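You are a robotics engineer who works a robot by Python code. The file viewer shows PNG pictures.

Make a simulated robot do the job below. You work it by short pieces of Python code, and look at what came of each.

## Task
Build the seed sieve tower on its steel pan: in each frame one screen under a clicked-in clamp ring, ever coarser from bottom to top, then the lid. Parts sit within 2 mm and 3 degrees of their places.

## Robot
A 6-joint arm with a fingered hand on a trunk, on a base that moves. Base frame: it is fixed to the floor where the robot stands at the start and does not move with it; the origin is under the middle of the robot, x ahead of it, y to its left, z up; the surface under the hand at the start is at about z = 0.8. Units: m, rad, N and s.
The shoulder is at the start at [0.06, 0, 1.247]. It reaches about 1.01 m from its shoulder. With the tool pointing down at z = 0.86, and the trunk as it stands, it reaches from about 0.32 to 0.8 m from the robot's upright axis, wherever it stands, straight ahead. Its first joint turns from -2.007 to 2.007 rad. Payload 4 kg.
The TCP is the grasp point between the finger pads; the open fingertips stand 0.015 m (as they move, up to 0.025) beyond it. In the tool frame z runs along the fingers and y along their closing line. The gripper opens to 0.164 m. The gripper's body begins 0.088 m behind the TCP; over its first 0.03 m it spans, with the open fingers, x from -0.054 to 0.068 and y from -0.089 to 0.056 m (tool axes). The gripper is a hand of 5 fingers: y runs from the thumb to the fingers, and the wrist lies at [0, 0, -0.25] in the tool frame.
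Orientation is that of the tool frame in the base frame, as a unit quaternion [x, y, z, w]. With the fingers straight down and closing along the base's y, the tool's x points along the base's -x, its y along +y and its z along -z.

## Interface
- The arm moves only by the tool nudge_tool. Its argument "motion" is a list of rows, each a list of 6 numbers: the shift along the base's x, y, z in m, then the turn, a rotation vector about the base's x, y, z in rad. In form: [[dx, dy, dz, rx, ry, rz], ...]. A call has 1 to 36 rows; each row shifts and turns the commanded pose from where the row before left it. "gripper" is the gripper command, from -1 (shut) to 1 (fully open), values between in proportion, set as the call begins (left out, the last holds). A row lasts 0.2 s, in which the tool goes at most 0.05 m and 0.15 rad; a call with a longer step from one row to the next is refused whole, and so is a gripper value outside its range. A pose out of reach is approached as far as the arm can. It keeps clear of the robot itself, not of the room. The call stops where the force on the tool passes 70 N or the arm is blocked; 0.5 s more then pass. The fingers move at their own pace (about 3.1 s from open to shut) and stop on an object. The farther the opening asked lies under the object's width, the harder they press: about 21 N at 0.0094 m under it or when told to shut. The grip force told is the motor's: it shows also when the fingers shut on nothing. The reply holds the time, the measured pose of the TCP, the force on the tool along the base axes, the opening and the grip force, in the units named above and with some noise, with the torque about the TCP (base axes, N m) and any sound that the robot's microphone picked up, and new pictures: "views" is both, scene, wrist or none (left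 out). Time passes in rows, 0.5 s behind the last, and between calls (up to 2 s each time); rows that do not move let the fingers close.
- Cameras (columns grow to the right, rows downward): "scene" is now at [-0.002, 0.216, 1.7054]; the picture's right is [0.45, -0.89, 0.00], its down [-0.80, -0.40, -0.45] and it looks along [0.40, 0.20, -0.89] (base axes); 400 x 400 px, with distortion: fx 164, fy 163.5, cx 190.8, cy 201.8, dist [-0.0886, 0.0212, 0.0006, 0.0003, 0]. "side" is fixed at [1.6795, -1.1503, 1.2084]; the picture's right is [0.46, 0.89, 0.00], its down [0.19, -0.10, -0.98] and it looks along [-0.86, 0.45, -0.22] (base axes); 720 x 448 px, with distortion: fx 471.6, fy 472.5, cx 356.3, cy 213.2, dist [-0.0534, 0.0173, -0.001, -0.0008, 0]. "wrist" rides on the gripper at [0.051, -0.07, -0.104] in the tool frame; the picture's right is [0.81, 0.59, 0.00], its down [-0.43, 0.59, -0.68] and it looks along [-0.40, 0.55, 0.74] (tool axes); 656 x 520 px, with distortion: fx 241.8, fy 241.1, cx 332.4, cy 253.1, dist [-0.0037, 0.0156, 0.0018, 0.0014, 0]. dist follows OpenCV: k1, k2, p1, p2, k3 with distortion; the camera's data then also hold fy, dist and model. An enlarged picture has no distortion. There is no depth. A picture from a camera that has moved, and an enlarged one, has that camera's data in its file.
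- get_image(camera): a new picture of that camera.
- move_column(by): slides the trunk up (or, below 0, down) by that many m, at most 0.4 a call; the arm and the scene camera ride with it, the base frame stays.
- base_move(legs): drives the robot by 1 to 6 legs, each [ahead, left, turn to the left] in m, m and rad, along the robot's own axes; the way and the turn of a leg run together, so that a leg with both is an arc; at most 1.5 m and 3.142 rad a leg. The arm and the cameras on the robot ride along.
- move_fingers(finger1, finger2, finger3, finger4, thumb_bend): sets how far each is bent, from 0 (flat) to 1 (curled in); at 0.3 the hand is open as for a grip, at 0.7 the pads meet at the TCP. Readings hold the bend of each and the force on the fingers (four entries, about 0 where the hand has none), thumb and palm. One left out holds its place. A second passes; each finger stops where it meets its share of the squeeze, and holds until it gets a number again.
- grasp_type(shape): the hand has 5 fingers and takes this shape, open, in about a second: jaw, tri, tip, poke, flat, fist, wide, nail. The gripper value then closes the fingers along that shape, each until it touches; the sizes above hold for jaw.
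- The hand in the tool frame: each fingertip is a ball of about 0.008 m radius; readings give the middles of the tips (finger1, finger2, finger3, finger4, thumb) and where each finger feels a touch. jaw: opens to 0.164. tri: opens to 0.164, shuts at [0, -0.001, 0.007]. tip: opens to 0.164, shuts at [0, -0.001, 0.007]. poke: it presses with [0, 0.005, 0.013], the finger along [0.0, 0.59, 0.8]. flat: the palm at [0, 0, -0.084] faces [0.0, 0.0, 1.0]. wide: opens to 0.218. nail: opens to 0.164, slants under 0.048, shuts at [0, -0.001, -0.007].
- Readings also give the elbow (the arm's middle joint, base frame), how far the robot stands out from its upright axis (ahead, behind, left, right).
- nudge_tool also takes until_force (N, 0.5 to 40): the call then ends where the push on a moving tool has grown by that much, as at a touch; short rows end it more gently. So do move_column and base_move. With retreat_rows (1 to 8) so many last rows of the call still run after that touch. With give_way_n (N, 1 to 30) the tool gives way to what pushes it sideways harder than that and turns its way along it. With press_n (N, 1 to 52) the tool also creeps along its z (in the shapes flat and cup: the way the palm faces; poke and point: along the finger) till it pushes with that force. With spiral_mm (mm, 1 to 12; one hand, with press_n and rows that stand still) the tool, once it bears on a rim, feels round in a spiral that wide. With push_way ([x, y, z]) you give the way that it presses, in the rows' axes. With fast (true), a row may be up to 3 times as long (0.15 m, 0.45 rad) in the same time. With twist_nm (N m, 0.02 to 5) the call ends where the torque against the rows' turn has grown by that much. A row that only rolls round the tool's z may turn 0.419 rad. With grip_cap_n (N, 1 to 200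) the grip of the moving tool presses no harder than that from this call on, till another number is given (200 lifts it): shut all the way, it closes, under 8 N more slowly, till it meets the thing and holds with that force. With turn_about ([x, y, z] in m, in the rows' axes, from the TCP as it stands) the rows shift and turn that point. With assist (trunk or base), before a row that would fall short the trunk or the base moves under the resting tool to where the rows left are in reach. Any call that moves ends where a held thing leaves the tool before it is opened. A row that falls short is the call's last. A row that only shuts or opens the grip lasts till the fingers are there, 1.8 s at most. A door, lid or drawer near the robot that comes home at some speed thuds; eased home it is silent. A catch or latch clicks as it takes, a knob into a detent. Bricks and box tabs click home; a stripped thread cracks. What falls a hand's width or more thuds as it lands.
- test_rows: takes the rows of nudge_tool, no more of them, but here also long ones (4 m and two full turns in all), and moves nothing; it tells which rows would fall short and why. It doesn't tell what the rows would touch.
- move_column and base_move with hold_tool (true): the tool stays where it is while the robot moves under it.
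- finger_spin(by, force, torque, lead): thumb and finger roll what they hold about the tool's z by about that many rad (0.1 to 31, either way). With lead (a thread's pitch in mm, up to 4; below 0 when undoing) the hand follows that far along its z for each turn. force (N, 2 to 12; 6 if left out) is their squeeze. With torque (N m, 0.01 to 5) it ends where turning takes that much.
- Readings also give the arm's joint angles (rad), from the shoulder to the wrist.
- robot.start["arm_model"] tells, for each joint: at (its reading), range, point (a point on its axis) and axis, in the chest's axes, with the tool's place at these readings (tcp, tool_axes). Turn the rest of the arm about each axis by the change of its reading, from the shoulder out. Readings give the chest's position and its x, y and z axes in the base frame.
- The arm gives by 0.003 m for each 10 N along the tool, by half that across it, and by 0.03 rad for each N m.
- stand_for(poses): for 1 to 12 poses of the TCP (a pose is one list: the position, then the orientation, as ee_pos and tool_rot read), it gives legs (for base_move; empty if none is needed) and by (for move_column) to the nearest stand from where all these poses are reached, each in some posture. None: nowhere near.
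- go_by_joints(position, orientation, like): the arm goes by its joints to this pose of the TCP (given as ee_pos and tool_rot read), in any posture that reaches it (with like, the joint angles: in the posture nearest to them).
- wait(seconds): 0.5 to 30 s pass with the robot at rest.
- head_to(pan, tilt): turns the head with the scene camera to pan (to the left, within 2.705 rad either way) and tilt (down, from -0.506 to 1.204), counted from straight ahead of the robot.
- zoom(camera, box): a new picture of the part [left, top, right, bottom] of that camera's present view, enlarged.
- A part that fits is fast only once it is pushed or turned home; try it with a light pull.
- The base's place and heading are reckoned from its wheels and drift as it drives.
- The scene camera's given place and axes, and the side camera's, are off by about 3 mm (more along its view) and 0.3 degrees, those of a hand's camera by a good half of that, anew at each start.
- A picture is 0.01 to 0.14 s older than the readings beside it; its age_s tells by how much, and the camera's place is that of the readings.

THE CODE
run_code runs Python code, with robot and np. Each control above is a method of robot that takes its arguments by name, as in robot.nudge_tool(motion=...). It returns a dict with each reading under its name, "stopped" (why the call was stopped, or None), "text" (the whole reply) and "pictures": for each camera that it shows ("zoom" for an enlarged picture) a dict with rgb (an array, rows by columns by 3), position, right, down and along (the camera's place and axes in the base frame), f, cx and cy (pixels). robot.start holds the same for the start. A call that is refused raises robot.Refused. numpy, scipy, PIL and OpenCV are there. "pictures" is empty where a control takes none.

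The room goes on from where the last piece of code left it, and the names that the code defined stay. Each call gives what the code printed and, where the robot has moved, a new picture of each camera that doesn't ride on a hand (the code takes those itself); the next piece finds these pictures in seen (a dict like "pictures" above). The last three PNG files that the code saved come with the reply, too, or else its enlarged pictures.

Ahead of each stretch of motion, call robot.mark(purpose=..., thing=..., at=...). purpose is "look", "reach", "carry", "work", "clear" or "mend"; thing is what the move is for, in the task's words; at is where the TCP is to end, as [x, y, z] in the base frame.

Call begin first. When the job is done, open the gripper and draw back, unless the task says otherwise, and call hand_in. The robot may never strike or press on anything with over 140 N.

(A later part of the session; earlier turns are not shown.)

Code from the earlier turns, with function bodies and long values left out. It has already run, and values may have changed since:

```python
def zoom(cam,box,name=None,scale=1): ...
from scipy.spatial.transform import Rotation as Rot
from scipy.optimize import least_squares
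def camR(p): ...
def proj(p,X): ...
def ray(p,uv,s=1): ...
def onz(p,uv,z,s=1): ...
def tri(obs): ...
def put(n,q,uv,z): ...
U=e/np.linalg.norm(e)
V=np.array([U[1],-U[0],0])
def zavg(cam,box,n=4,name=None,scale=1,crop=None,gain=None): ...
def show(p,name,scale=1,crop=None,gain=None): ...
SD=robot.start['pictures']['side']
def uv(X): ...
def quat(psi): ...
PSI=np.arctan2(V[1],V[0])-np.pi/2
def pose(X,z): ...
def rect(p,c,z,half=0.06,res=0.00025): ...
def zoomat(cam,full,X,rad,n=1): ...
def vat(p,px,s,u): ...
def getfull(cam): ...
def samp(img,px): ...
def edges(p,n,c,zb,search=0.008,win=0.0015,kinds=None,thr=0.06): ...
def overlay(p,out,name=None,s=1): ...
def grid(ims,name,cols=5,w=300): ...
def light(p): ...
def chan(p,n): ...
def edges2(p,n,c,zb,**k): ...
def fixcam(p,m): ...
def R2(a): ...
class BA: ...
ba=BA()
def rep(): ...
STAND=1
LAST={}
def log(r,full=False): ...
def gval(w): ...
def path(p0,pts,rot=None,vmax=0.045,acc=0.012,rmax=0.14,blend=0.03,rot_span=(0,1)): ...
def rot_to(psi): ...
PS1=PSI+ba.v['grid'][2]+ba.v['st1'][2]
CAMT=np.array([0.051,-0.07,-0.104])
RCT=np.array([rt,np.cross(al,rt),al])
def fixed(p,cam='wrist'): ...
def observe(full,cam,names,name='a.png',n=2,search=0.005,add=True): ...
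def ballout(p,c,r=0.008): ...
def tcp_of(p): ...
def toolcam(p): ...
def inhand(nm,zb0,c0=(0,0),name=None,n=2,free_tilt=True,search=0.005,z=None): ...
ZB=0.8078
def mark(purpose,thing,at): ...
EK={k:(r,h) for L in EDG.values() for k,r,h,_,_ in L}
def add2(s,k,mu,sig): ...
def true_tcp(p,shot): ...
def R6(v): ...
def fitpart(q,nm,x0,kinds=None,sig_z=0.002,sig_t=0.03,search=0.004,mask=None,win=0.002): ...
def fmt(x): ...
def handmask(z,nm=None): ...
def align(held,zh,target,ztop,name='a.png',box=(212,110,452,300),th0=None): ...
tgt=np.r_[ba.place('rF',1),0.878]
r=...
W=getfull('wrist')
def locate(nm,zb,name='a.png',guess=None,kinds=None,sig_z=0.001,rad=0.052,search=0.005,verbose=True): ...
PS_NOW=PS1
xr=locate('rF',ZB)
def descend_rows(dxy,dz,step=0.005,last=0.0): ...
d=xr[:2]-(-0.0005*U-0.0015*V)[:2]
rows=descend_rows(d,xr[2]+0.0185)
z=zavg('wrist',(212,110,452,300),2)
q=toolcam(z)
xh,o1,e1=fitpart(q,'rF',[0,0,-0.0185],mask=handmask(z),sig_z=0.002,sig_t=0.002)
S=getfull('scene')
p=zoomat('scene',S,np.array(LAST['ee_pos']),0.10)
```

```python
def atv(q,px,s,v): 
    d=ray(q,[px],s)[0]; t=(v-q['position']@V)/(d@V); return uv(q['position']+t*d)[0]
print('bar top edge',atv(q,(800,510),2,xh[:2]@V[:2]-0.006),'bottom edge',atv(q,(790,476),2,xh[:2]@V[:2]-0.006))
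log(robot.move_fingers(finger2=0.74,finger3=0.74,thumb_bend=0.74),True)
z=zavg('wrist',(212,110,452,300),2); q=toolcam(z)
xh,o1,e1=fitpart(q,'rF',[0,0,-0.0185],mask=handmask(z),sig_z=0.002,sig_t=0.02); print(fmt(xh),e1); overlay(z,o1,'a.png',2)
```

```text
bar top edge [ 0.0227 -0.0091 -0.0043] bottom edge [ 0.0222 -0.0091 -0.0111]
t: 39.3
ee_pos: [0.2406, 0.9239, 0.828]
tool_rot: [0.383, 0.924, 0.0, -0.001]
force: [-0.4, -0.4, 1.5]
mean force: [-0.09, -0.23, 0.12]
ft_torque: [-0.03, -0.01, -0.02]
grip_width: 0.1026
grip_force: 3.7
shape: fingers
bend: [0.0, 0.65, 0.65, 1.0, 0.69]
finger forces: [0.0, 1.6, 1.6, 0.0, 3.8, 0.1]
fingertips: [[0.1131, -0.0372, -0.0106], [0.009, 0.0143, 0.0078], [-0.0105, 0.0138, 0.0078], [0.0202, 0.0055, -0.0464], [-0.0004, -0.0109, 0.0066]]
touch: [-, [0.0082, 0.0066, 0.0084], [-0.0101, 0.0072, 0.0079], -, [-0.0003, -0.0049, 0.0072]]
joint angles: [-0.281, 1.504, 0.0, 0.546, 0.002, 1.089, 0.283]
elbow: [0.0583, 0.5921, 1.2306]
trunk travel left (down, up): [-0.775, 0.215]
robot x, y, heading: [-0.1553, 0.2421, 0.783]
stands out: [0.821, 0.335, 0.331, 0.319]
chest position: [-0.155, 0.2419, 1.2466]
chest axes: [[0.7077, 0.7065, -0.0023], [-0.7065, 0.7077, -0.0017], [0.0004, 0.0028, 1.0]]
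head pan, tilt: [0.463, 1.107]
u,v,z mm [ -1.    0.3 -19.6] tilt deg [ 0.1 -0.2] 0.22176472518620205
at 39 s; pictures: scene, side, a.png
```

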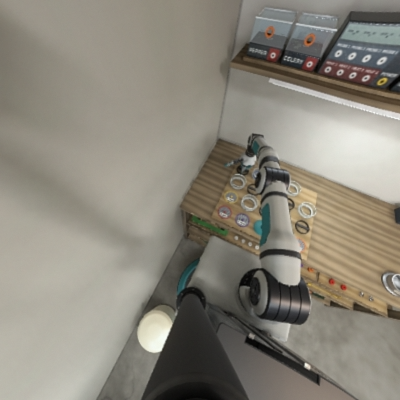

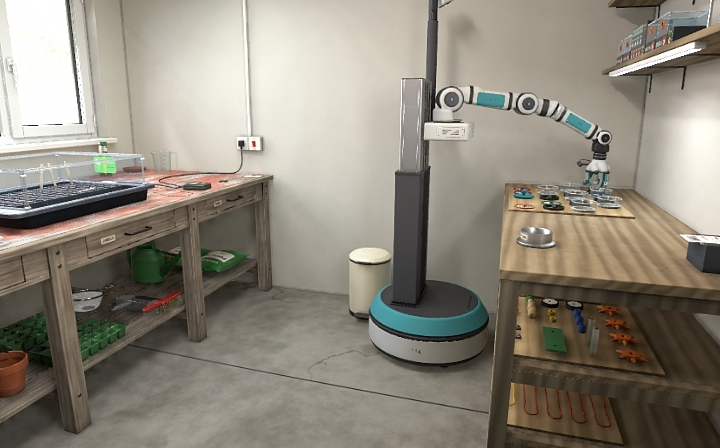

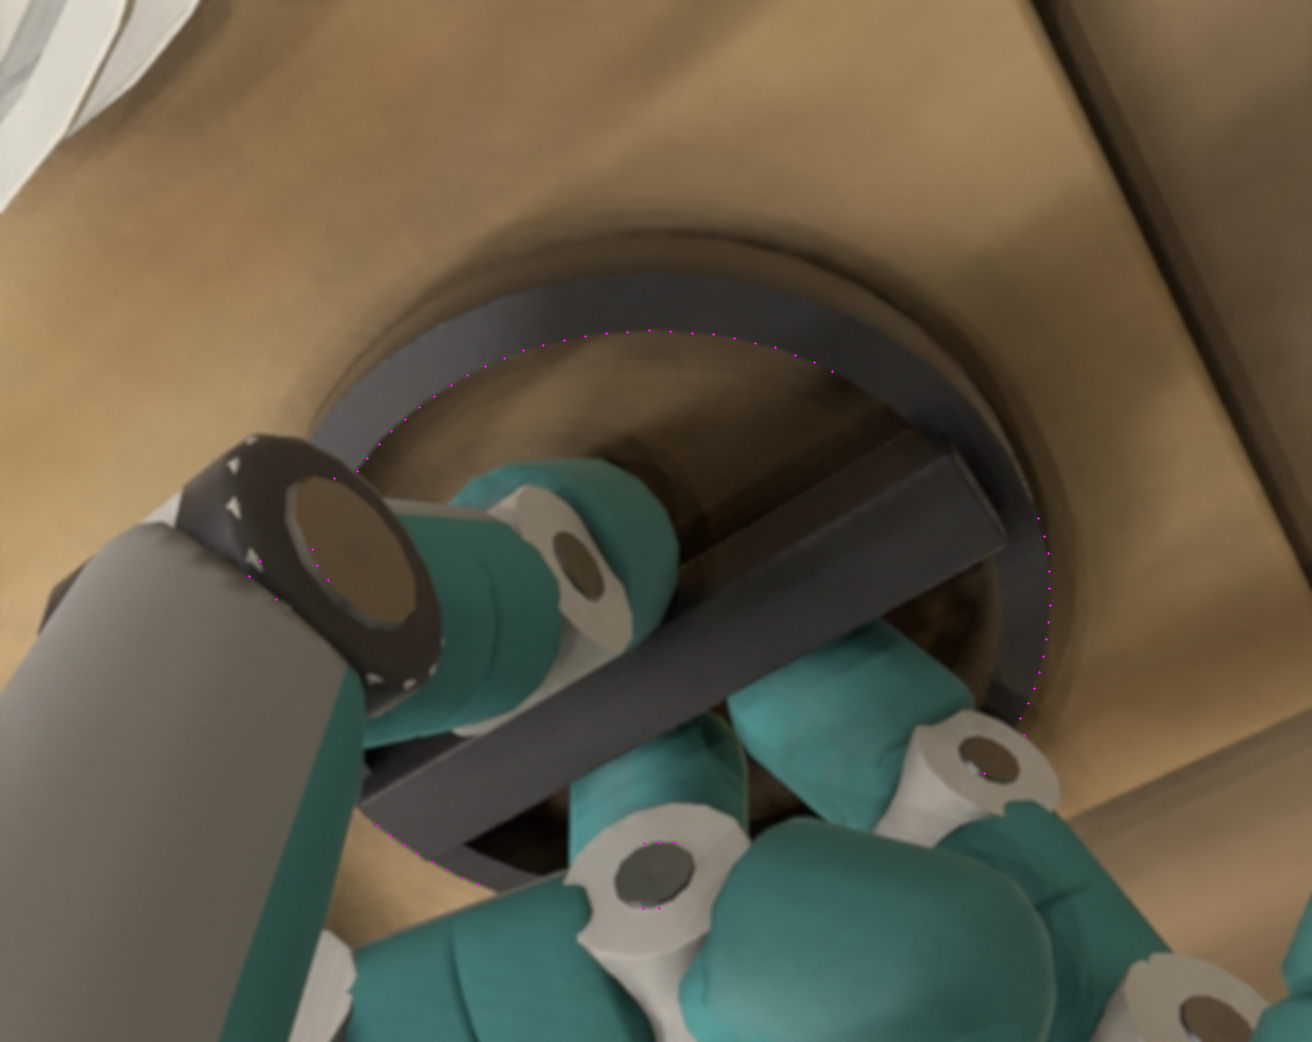

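```python
now=np.array(LAST['ee_pos'])
rel=ba.place('fE',1)-ba.place('rF',1)   # the ring was shifted by the pinch
shift=(xh[:2]-(-0.001*U-0.0031*V)[:2])
tgt=np.r_[now[:2]+rel-shift,ZB+0.038+0.005+0.0196]
mark('carry','clamp ring',[*tgt[:2],ZB+0.032])
rows=[[0]*6]+path(now,[[*now[:2],0.882],[*tgt[:2],0.882],tgt],acc=0.007,vmax=0.035,blend=0.012)
print(len(rows),robot.test_rows(motion=rows)['text'].split('\n')[0])
log(robot.nudge_tool(motion=rows,grip_cap_n=20),True); print(tgt)
d,xh,xt=align('rF',-0.0196,'fE',ZB)
p=zoomat('side',SD,np.array(LAST['ee_pos'])-[0,0,.03],0.05); show(p,'b.png',2)
```

```text
10 every row is in reach
t: 41.7
ee_pos: [0.3181, 0.8407, 0.868]
tool_rot: [0.383, 0.924, 0.0, -0.001]
force: [0.4, -0.3, 0.3]
ft_torque: [0.01, -0.01, 0.03]
grip_width: 0.1033
grip_force: 8.5
shape: fingers
bend: [0.0, 0.64, 0.64, 1.0, 0.7]
finger forces: [0.1, 4.4, 4.1, 0.1, 8.5, 0.0]
fingertips: [[0.1131, -0.0372, -0.0106], [0.0099, 0.0154, 0.0092], [-0.0097, 0.0157, 0.0092], [0.0202, 0.0055, -0.0464], [-0.0004, -0.0071, 0.006]]
touch: [-, [0.0101, 0.0093, 0.0078], [-0.0098, 0.0108, 0.0083], -, [0.0008, -0.0021, 0.0069]]
joint angles: [-0.127, 1.265, 0.0, 0.902, 0.002, 0.972, 0.127]
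elbow: [0.1001, 0.5577, 1.3163]
joints allow a turn about the tool's z of: [2.793, -3.142]
trunk travel left (down, up): [-0.775, 0.215]
robot x, y, heading: [-0.1553, 0.2421, 0.781]
stands out: [0.817, 0.335, 0.321, 0.319]
chest position: [-0.1544, 0.2418, 1.2466]
chest axes: [[0.7077, 0.7065, -0.0026], [-0.7065, 0.7077, -0.0013], [0.0009, 0.0027, 1.0]]
head pan, tilt: [0.463, 1.107]
[0.3172 0.8426 0.8704]
rF u,v,z mm [  1.   -3.6 -18.8] tilt deg [-1.1 -1. ] 1.43 
fE u,v,z mm [  1.    4.9 -60.5] tilt deg [ 0. -0.] 0.38 
 d uv mm [0.  8.5]
at 42 s; pictures: scene, side, a.png, b.png
```

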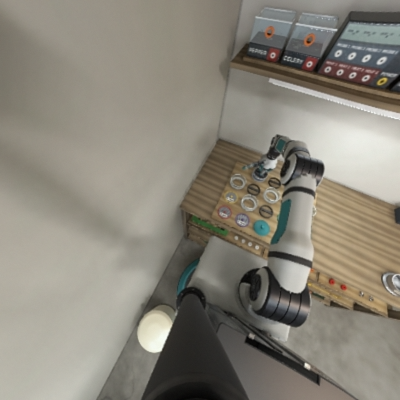

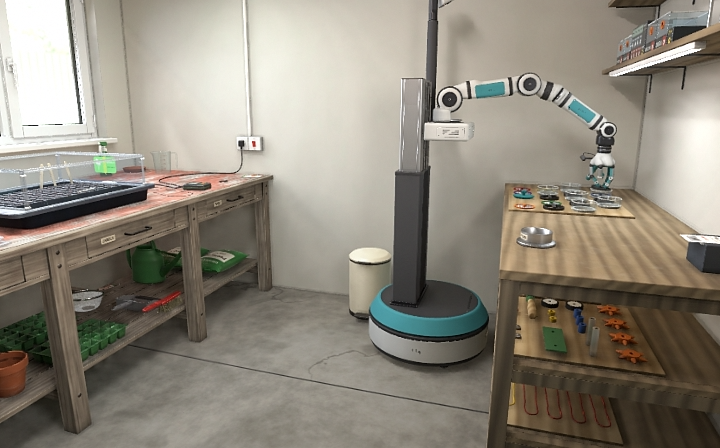

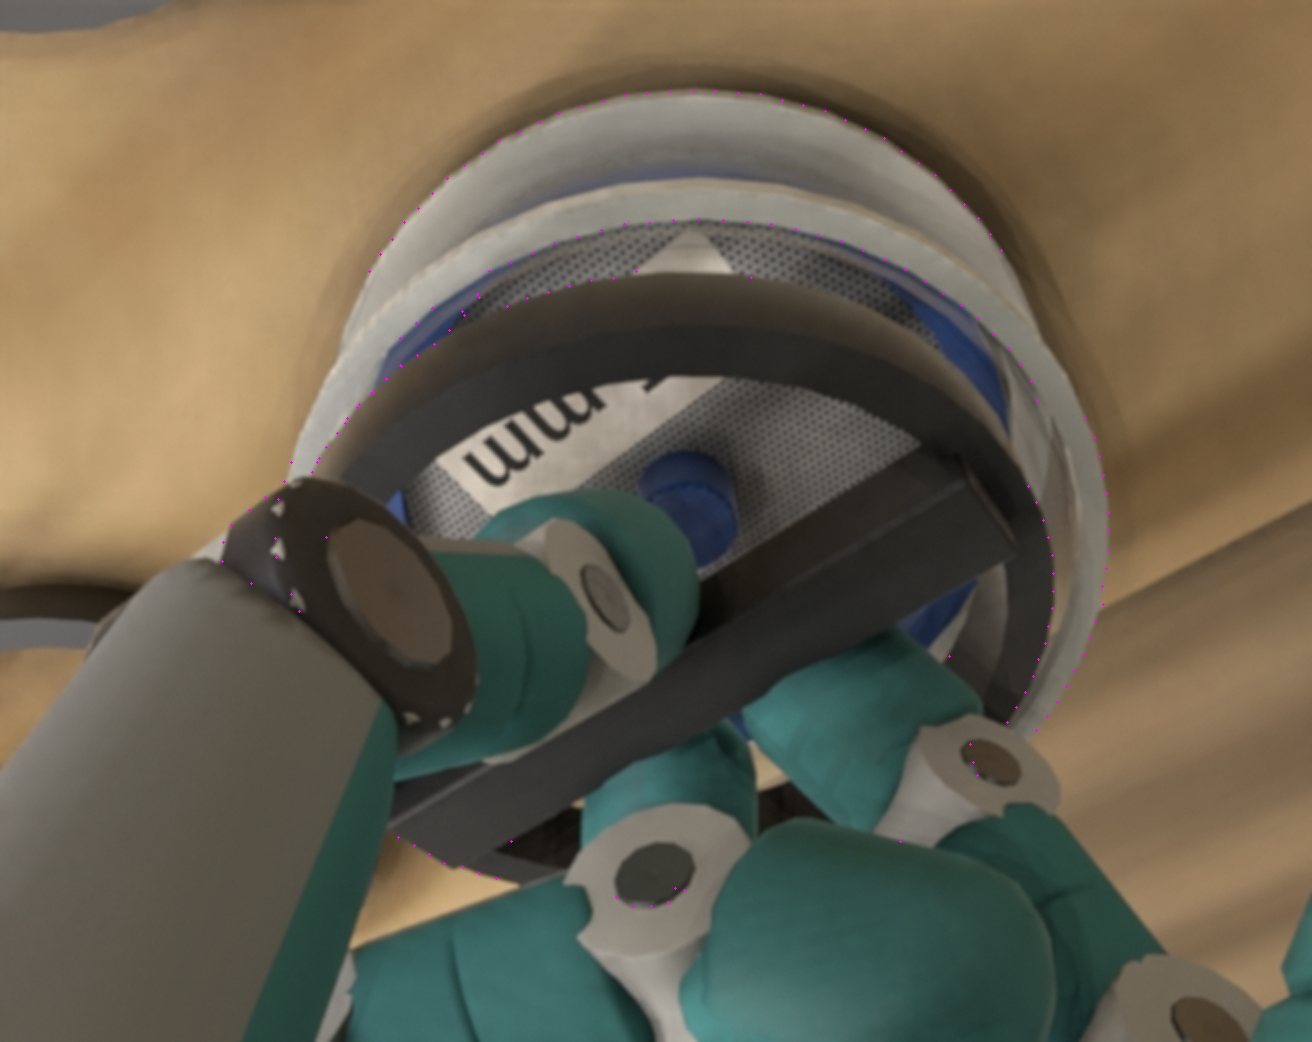

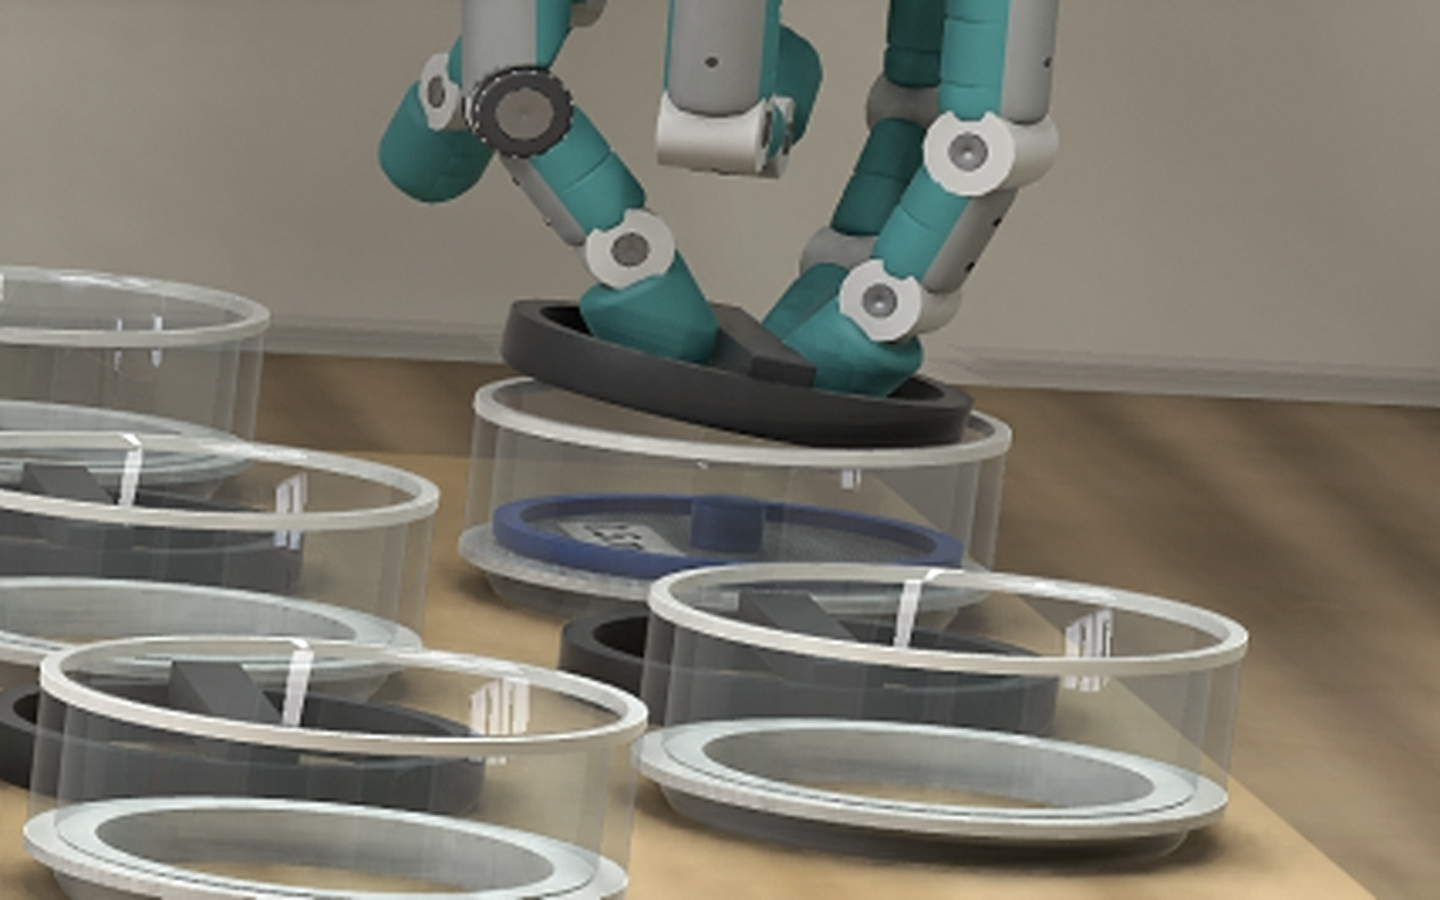

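```python
def toolcam(p,Rn=None):
    q=dict(p); q['position']=CAMT.copy(); q['right'],q['down'],q['along']=RCT
    q=fixcam(q,ba.v['m_wrist'])
    if Rn is None: Rn=camR(p).T@RCT
    for k in('position','right','down','along'): q[k]=Rn@q[k]
    return q
_chan=chan
MODE={'dark':False}
def chan(p,n):
    if n[0]=='r' and MODE['dark']: return -np.log(p['rgb'][...,1].astype(np.float32)+15)
    return _chan(p,n)
def fitpart(q,nm,x0,kinds=None,sig_z=0.002,sig_t=0.03,search=0.004,mask=None,win=0.002,iters=3,t0=(0,0)):
    x=np.array(list(x0[:3])+list(t0),float); zb0=x0[2]
    for it in range(iters):
        R=Rot.from_rotvec([x[3],x[4],0]).as_matrix(); ql=dict(q); ql['position']=R.T@(q['position']-x[:3])
        for k in('right','down','along'): ql[k]=R.T@q[k]
        c,out=edges2(ql,nm,[0,0],0.0,search=search if it==0 else 0.001,win=win,kinds=kinds); x[:3]+=R@[c[0],c[1],0]
        if mask is not None: out=[(k,px[mask(px)]) for k,px in out]; out=[o for o in out if len(o[1])]
        def f(x):
            R=Rot.from_rotvec([x[3],x[4],0]).as_matrix(); res=[]
            for key,px in out:
                r,h=EK[key]; r+=ba.v.get('r_'+key+'wrist',[0])[0]
                d=ray(q,px)@R; o=(q['position']-x[:3])@R; t=(h-o[2])/d[:,2]; X=o+d*t[:,None]
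                res.append((np.hypot(X[:,0],X[:,1])-r)/0.0002)
            return np.concatenate(res)
        def g(x):
            r=f(x); return np.r_[np.sign(r)*np.sqrt(np.log1p(r*r))*0.5,(x[2]-zb0)/sig_z,(x[3]-t0[0])/sig_t,(x[4]-t0[1])/sig_t]
        s=least_squares(g,x,x_scale=[.001,.001,.001,.01,.01]); x=s.x
    return x,out,np.median(np.abs(f(x)))
def model(q,x,circles,n=120):
    R=Rot.from_rotvec([x[3],x[4],0]).as_matrix(); t=np.linspace(0,2*np.pi,n)
    return [('',proj(q,x[:3]+np.c_[r*np.cos(t),r*np.sin(t),h+0*t]@R.T)) for r,h in circles]
z=zavg('wrist',(212,110,452,300),2); q=toolcam(z); mk=handmask(z)
MODE['dark']=True
best=None
for tu in(-0.16,-0.11,-0.06):
    xh,o1,e1=fitpart(q,'rF',[*(0.003*V)[:2],-0.0196],mask=mk,sig_z=0.001,sig_t=0.1,t0=tu*-U[:2]*1 if False else (np.cross([0,0,1],V)*-tu)[:2]); print(fmt(xh),e1,[len(p_) for k,p_ in o1])
    if best is None or e1<best[2]: best=(xh,o1,e1)
xh,o1,e1=best
MODE['dark']=False
xt,o2,e2=fitpart(q,'fE',[*(0.005*V)[:2],ZB-0.8685],sig_z=0.0008,sig_t=0.002,mask=mk); print(fmt(xt),e2)
overlay(z,model(q,xh,[(.0415,.01),(.0365,.01),(.0415,0.001)]),'a.png',2)
```

```text
u,v,z mm [ -1.    1.7 -20.5] tilt deg [ 8.8 -0.2] 0.44212342332972804 [32, 31, 6]
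u,v,z mm [ -1.    1.7 -20.5] tilt deg [ 8.7 -0.2] 0.43207103761527116 [32, 31, 6]
u,v,z mm [  0.1   4.6 -19.4] tilt deg [1.7 1.4] 1.135081515783124 [21, 28, 7]
u,v,z mm [  1.1   4.9 -60.7] tilt deg [0. 0.] 0.45327989185706824
at 42 s; pictures: a.png
```

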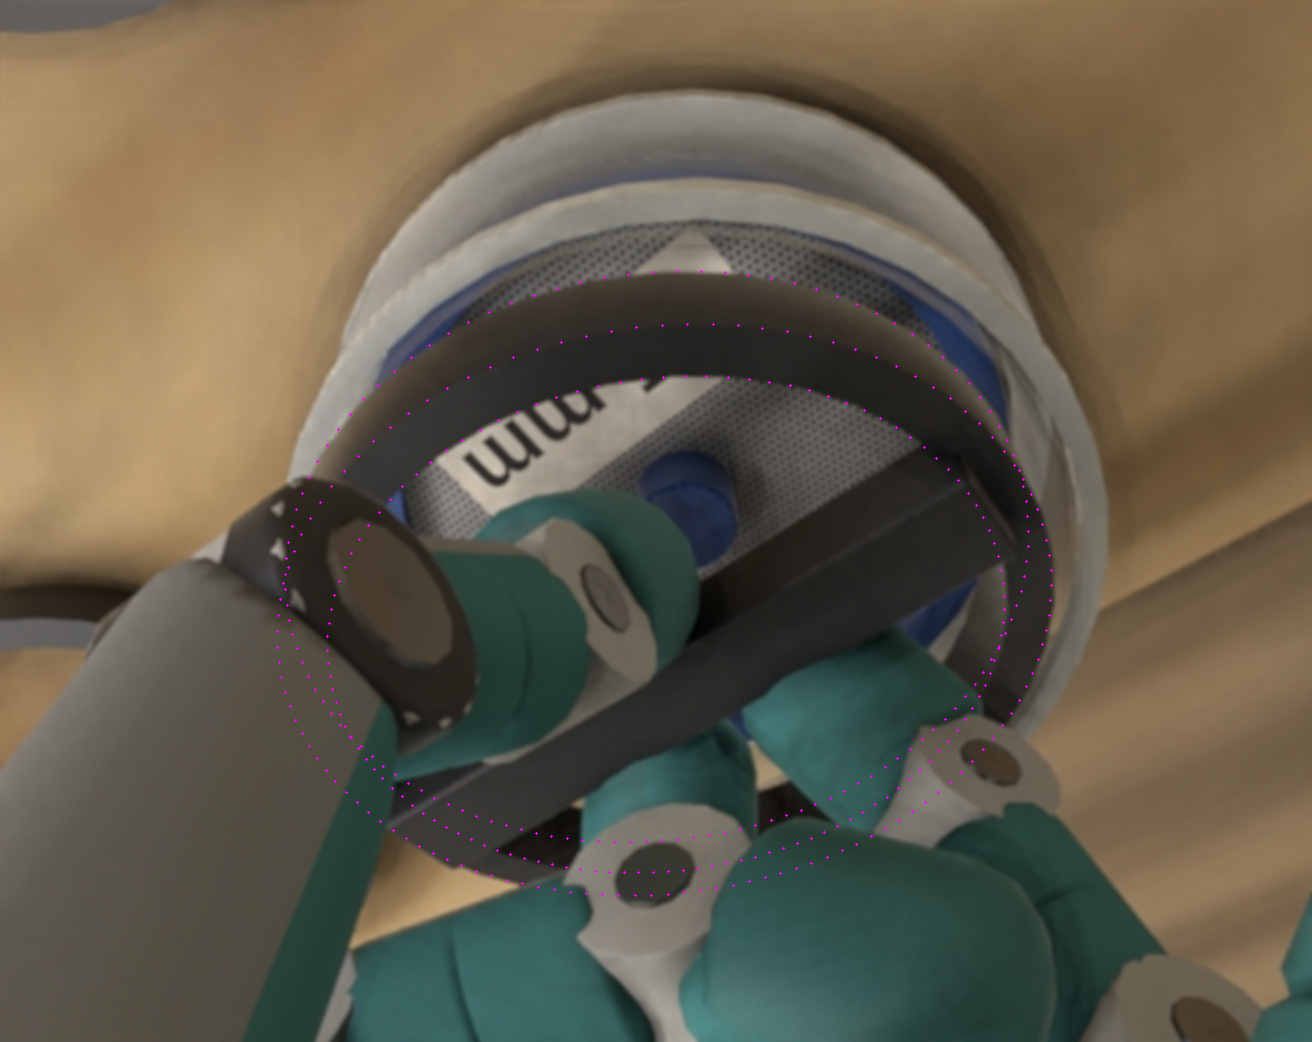

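```python
mark('mend','clamp ring',LAST['ee_pos'])
log(robot.move_fingers(finger2=0.70,finger3=0.70),True)
def heldring(nm,t_list=(0,0.05,0.1,0.15,-0.05),c0=(0,0),zh=-0.02,name='a.png',z=None):
    if z is None: z=zavg('wrist',(212,110,452,300),2)
    q=toolcam(z); mk=handmask(z); MODE['dark']=True; best=None
    for tu in t_list:
        xh,o1,e1=fitpart(q,nm,[c0[0],c0[1],zh],mask=mk,sig_z=0.001,sig_t=0.1,t0=(U*tu)[:2]); sc=e1/np.sqrt(sum(len(p_) for k,p_ in o1))
        if best is None or sc<best[3]: best=(xh,o1,e1,sc)
    MODE['dark']=False; xh=best[0]; print(nm,fmt(xh),round(best[2],2))
    if name: overlay(z,model(q,xh,[(.0415,.01),(.0365,.01),(.0415,0.001)]),name,2)
    return xh,z,q,mk
xh,z,q,mk=heldring('rF')
p=zoomat('side',SD,np.array(LAST['ee_pos'])-[0,0,.03],0.05); show(p,'b.png',2)
```

```text
t: 42.6
ee_pos: [0.3179, 0.8407, 0.8682]
tool_rot: [0.383, 0.924, 0.0, -0.001]
force: [0.4, 0.5, -0.1]
mean force: [-0.13, -0.11, -0.24]
ft_torque: [0.0, -0.01, -0.01]
grip_width: 0.1034
grip_force: 7.8
shape: fingers
bend: [0.0, 0.63, 0.63, 1.0, 0.7]
finger forces: [0.0, 3.9, 3.8, 0.1, 7.5, 0.1]
fingertips: [[0.1131, -0.0372, -0.0106], [0.01, 0.0171, 0.0106], [-0.0102, 0.017, 0.0104], [0.0202, 0.0055, -0.0464], [0.0004, -0.0066, 0.0058]]
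touch: [-, [0.0101, 0.0109, 0.0093], [-0.0103, 0.0115, 0.0088], -, [0.0006, -0.0012, 0.008]]
joint angles: [-0.127, 1.265, 0.0, 0.902, 0.002, 0.972, 0.127]
elbow: [0.1001, 0.5577, 1.3163]
trunk travel left (down, up): [-0.775, 0.215]
robot x, y, heading: [-0.1553, 0.2421, 0.783]
stands out: [0.817, 0.335, 0.321, 0.319]
chest position: [-0.1545, 0.2417, 1.2466]
chest axes: [[0.7077, 0.7065, -0.0025], [-0.7065, 0.7077, -0.0012], [0.0009, 0.0026, 1.0]]
head pan, tilt: [0.463, 1.107]
rF u,v,z mm [  0.1   4.5 -19.9] tilt deg [11.6  0.3] 1.55
at 43 s; pictures: scene, side, a.png, b.png
```

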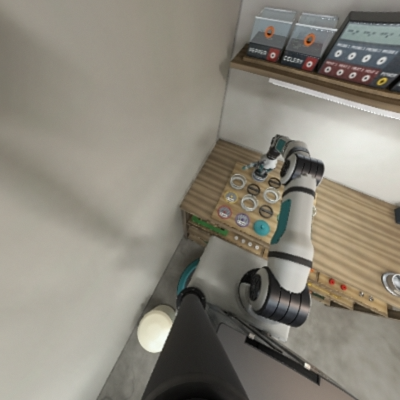

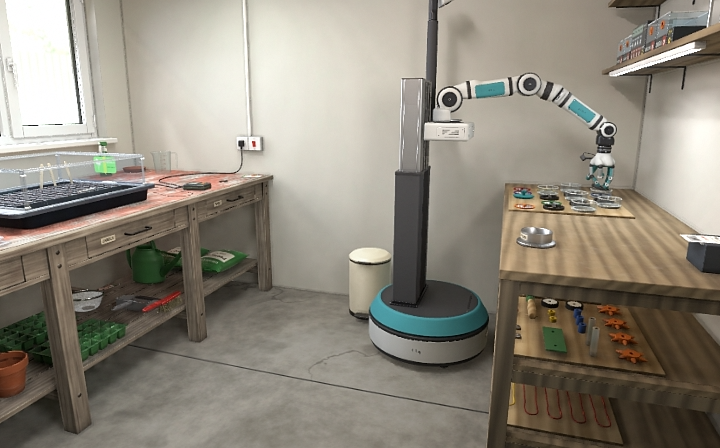

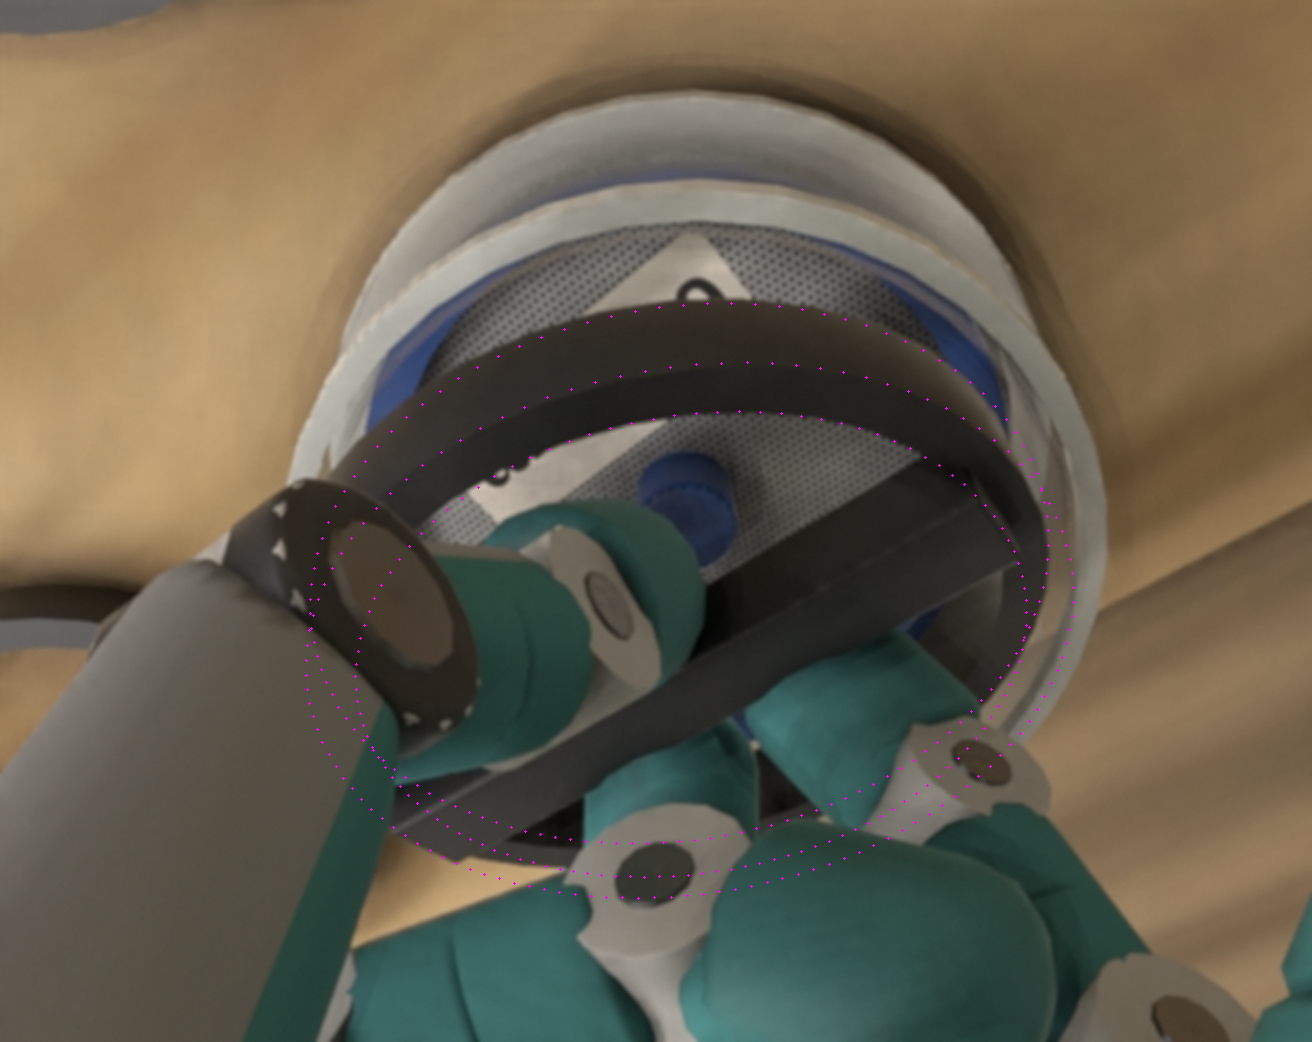

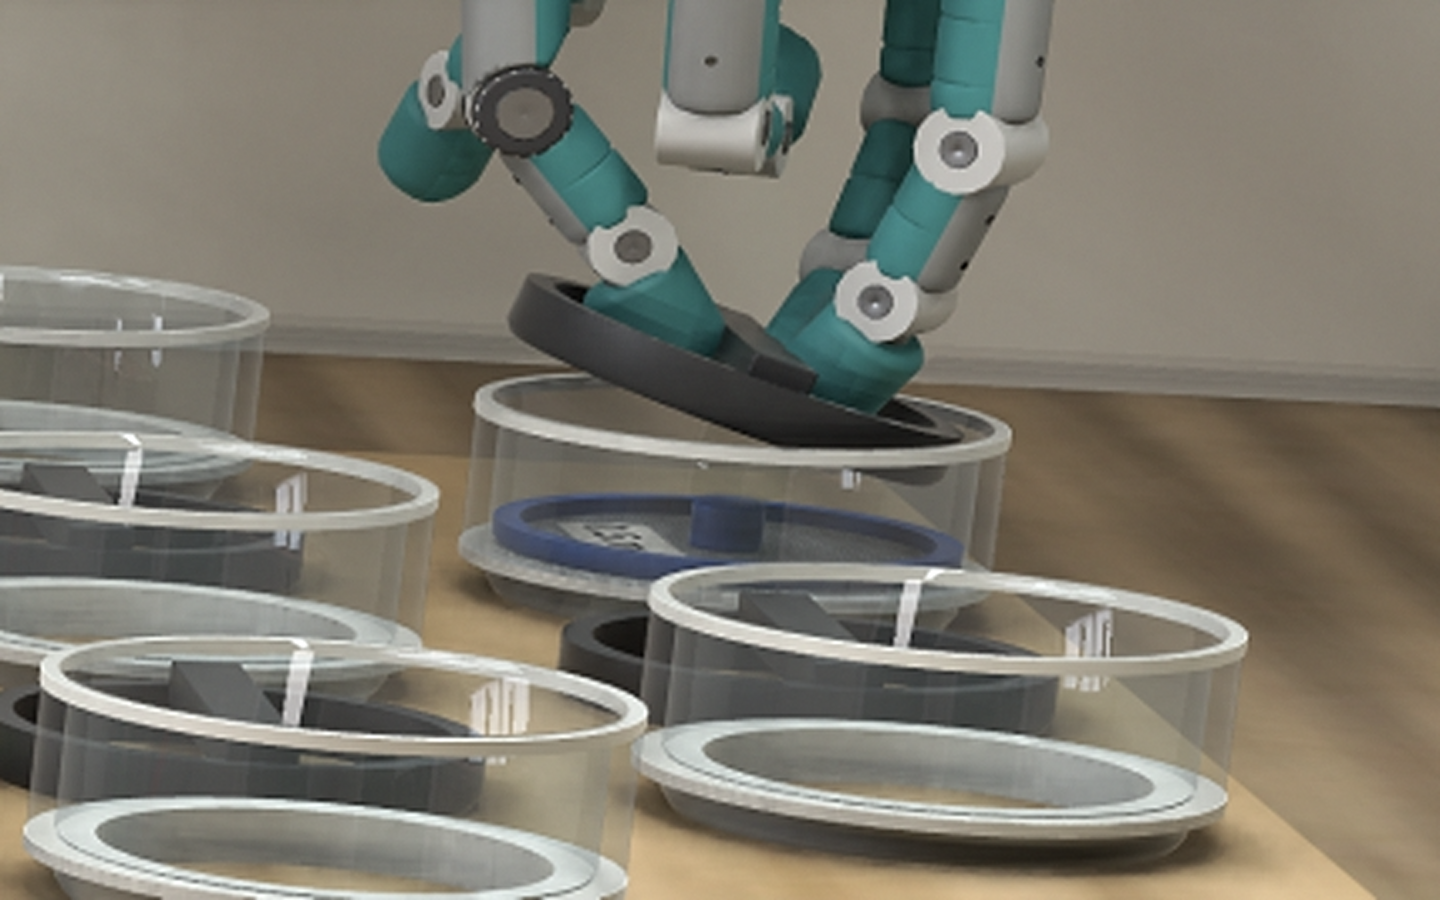

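```python
xh,z,q,mk=heldring('rF',t_list=(0.2,0.25,0.3,0.35),c0=(0.002*V)[:2])
xt,o2,e2=fitpart(q,'fE',[*(0.005*V)[:2],ZB-0.8685],sig_z=0.0008,sig_t=0.002,mask=mk); print(fmt(xt),e2)
mid=xh[:3]+Rot.from_rotvec([xh[3],xh[4],0]).apply([0,0,0.005]); d=xt[:2]-mid[:2]; print(uv(mid),d@U[:2],d@V[:2])
```

```text
rF u,v,z mm [ -1.    0.7 -20.4] tilt deg [18.3 -0. ] 0.41
u,v,z mm [  1.    5.  -60.8] tilt deg [0.1 0. ] 0.3956135698169466
[[-0.001   0.0022 -0.0157]] 0.0019496968951997718 0.0028022403041339326
at 43 s; pictures: a.png
```

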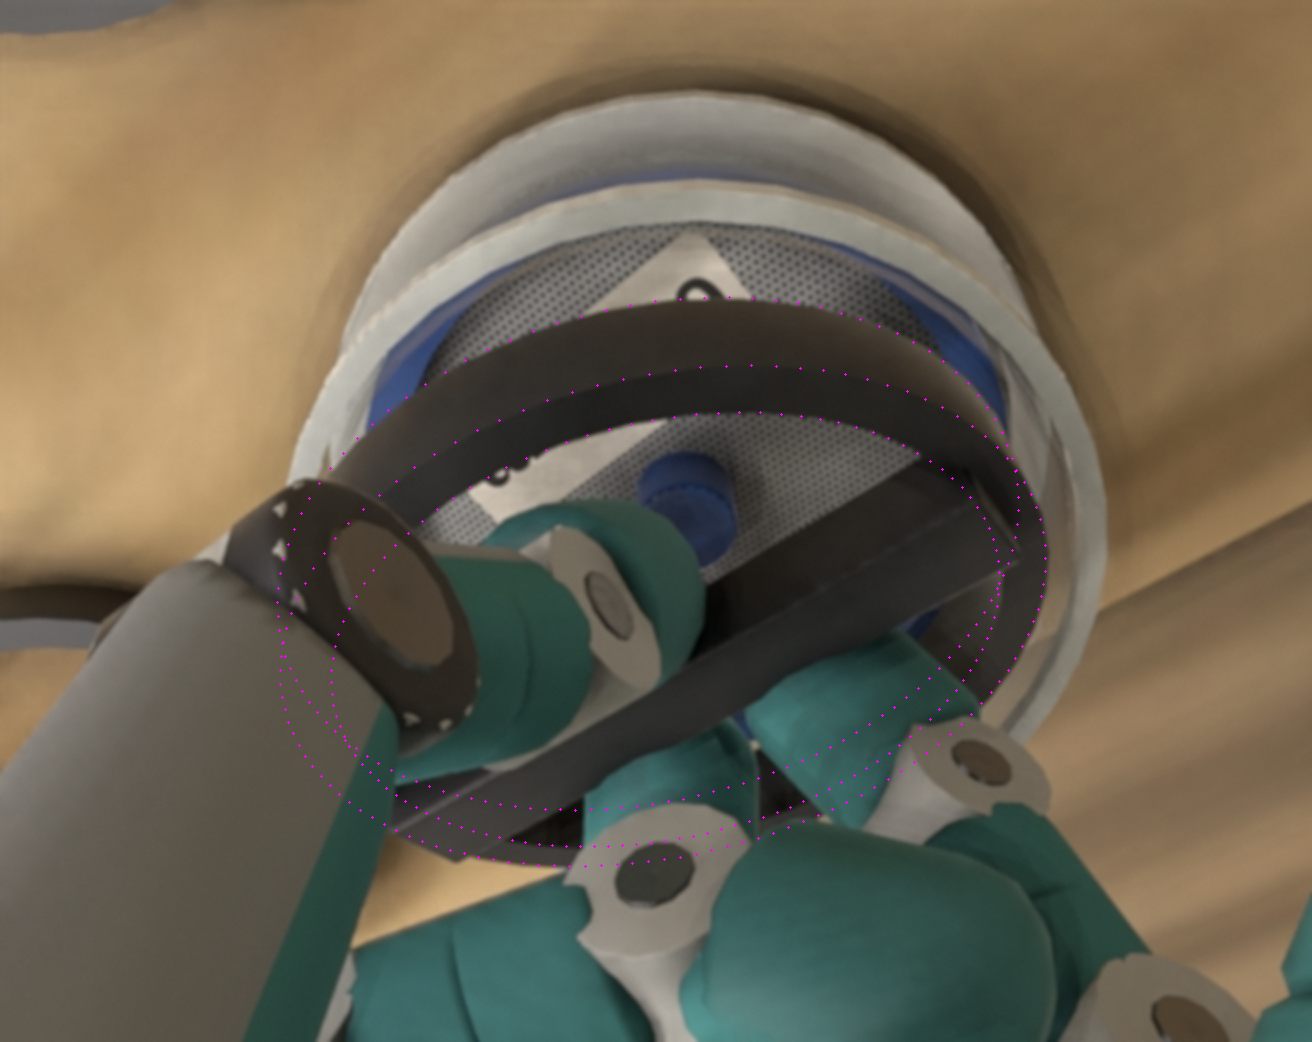

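```python
mark('carry','clamp ring',np.array(LAST['ee_pos'])+[d[0],d[1],-0.027])
rows=[R6([d[0],d[1],0])]+[R6([0,0,-0.003])]*9
log(robot.nudge_tool(motion=rows,until_force=5),True)
xh,z,q,mk=heldring('rF',t_list=(0,0.1,0.2,0.3),c0=(0.003*V)[:2])
p=zoomat('side',SD,np.array(LAST['ee_pos'])-[0,0,.01],0.05); show(p,'b.png',2)
```

```text
t: 45.1
ee_pos: [0.318, 0.8465, 0.8475]
tool_rot: [0.383, 0.924, 0.001, -0.001]
force: [0.3, 0.8, 2.2]
ft_torque: [0.01, -0.03, -0.01]
grip_width: 0.1034
grip_force: 8.1
shape: fingers
bend: [0.0, 0.63, 0.63, 1.0, 0.71]
finger forces: [0.0, 4.0, 3.9, 0.0, 7.9, 0.0]
fingertips: [[0.1131, -0.0372, -0.0106], [0.0095, 0.017, 0.0108], [-0.0102, 0.0162, 0.0108], [0.0202, 0.0055, -0.0464], [0.0004, -0.0066, 0.0058]]
touch: [-, [0.0094, 0.0114, 0.0091], [-0.0094, 0.0114, 0.0094], -, [-0.0005, -0.0011, 0.007]]
joint angles: [-0.133, 1.321, 0.0, 0.845, 0.002, 0.974, 0.133]
elbow: [0.0995, 0.5607, 1.2958]
joints allow a turn about the tool's z of: [2.793, -3.142]
trunk travel left (down, up): [-0.775, 0.215]
robot x, y, heading: [-0.1553, 0.2421, 0.783]
stands out: [0.82, 0.335, 0.321, 0.319]
chest position: [-0.1545, 0.2416, 1.2465]
chest axes: [[0.7077, 0.7065, -0.0024], [-0.7065, 0.7077, -0.0013], [0.0008, 0.0026, 1.0]]
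head pan, tilt: [0.463, 1.107]
stopped in row 10: the force on the tool changed by as much as was asked; the commanded pose now lies on the row's line, as far along as the tool got
rF u,v,z mm [ -1.2   1.7 -20.3] tilt deg [13.8 -0.3] 0.56
at 45 s; pictures: scene, side, a.png, b.png
```

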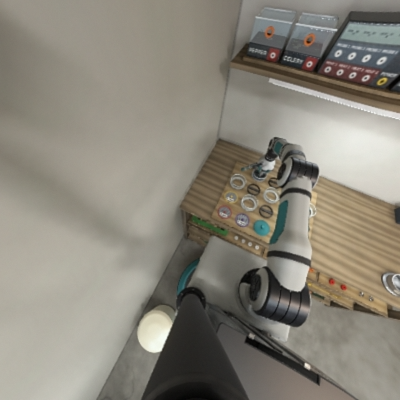

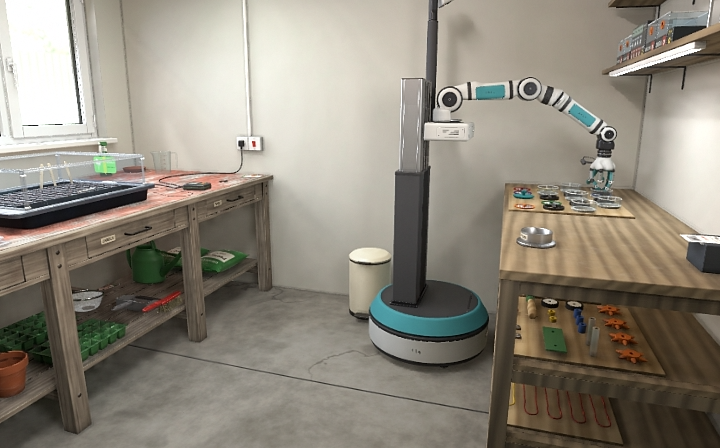

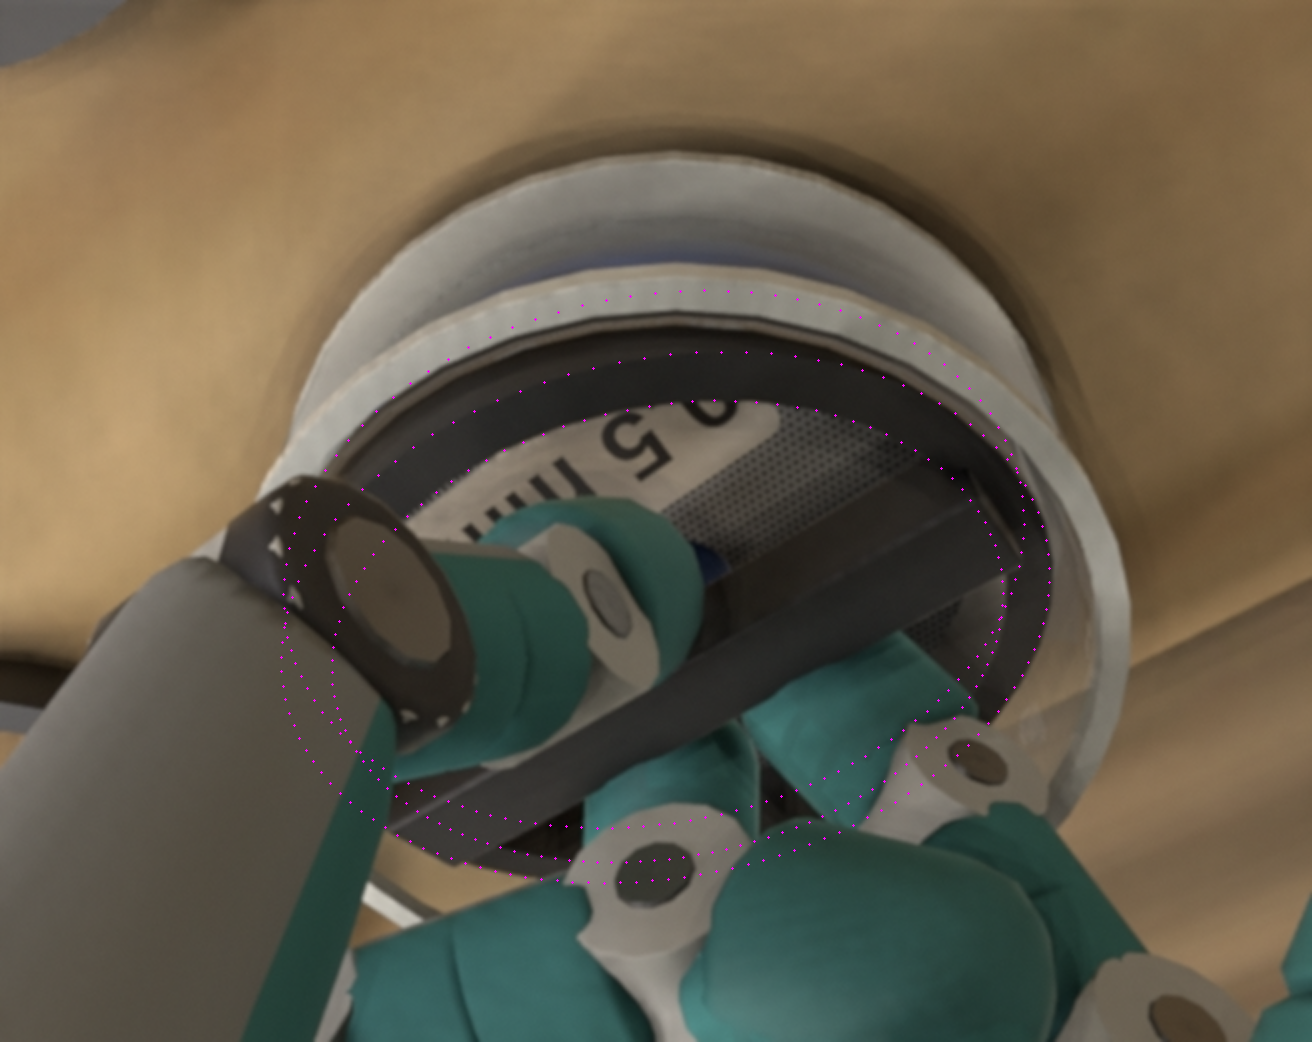

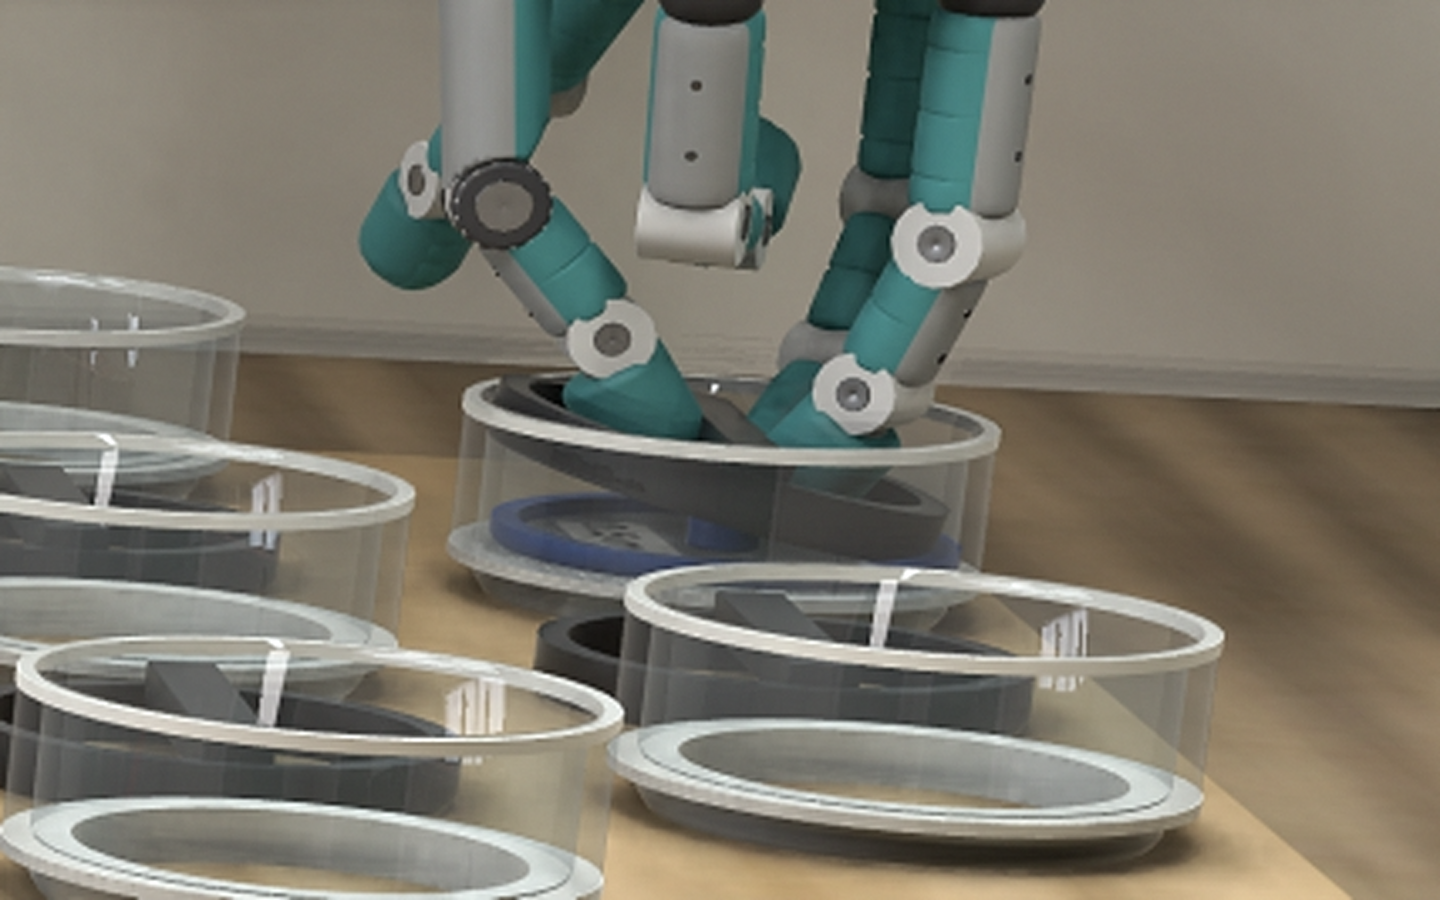

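```python
mark('mend','clamp ring',LAST['ee_pos'])
log(robot.move_fingers(finger2=0.76,finger3=0.76,thumb_bend=0.71),True)
xh,z,q,mk=heldring('rF',t_list=(-0.1,0,0.1,0.2),c0=(0.001*V)[:2])
p=zoomat('side',SD,np.array(LAST['ee_pos'])-[0,0,.01],0.05); show(p,'b.png',2)
```

```text
t: 46.0
ee_pos: [0.3179, 0.8461, 0.8472]
tool_rot: [0.383, 0.924, 0.0, -0.001]
force: [0.4, 0.0, 0.2]
mean force: [-0.02, 0.28, 0.41]
ft_torque: [0.0, -0.02, 0.01]
grip_width: 0.1026
grip_force: 11.4
shape: fingers
bend: [0.0, 0.65, 0.65, 1.0, 0.7]
finger forces: [0.0, 5.8, 5.5, 0.1, 11.6, 0.0]
fingertips: [[0.1131, -0.0372, -0.0106], [0.0083, 0.013, 0.0091], [-0.0078, 0.0125, 0.0095], [0.0202, 0.0055, -0.0464], [-0.0001, -0.0104, 0.0083]]
touch: [-, [0.0078, 0.0068, 0.0081], [-0.0085, 0.0071, 0.0086], -, [0.0008, -0.0058, 0.0071]]
joint angles: [-0.133, 1.323, 0.0, 0.845, 0.002, 0.974, 0.133]
elbow: [0.0995, 0.5607, 1.2958]
trunk travel left (down, up): [-0.775, 0.215]
robot x, y, heading: [-0.1553, 0.2421, 0.781]
stands out: [0.82, 0.335, 0.321, 0.319]
chest position: [-0.1545, 0.2417, 1.2466]
chest axes: [[0.7077, 0.7065, -0.0025], [-0.7065, 0.7077, -0.0013], [0.0009, 0.0027, 1.0]]
head pan, tilt: [0.463, 1.107]
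rF u,v,z mm [ -0.9  -0.1 -20.8] tilt deg [0.8 0.1] 0.78
at 46 s; pictures: scene, side, a.png, b.png
```

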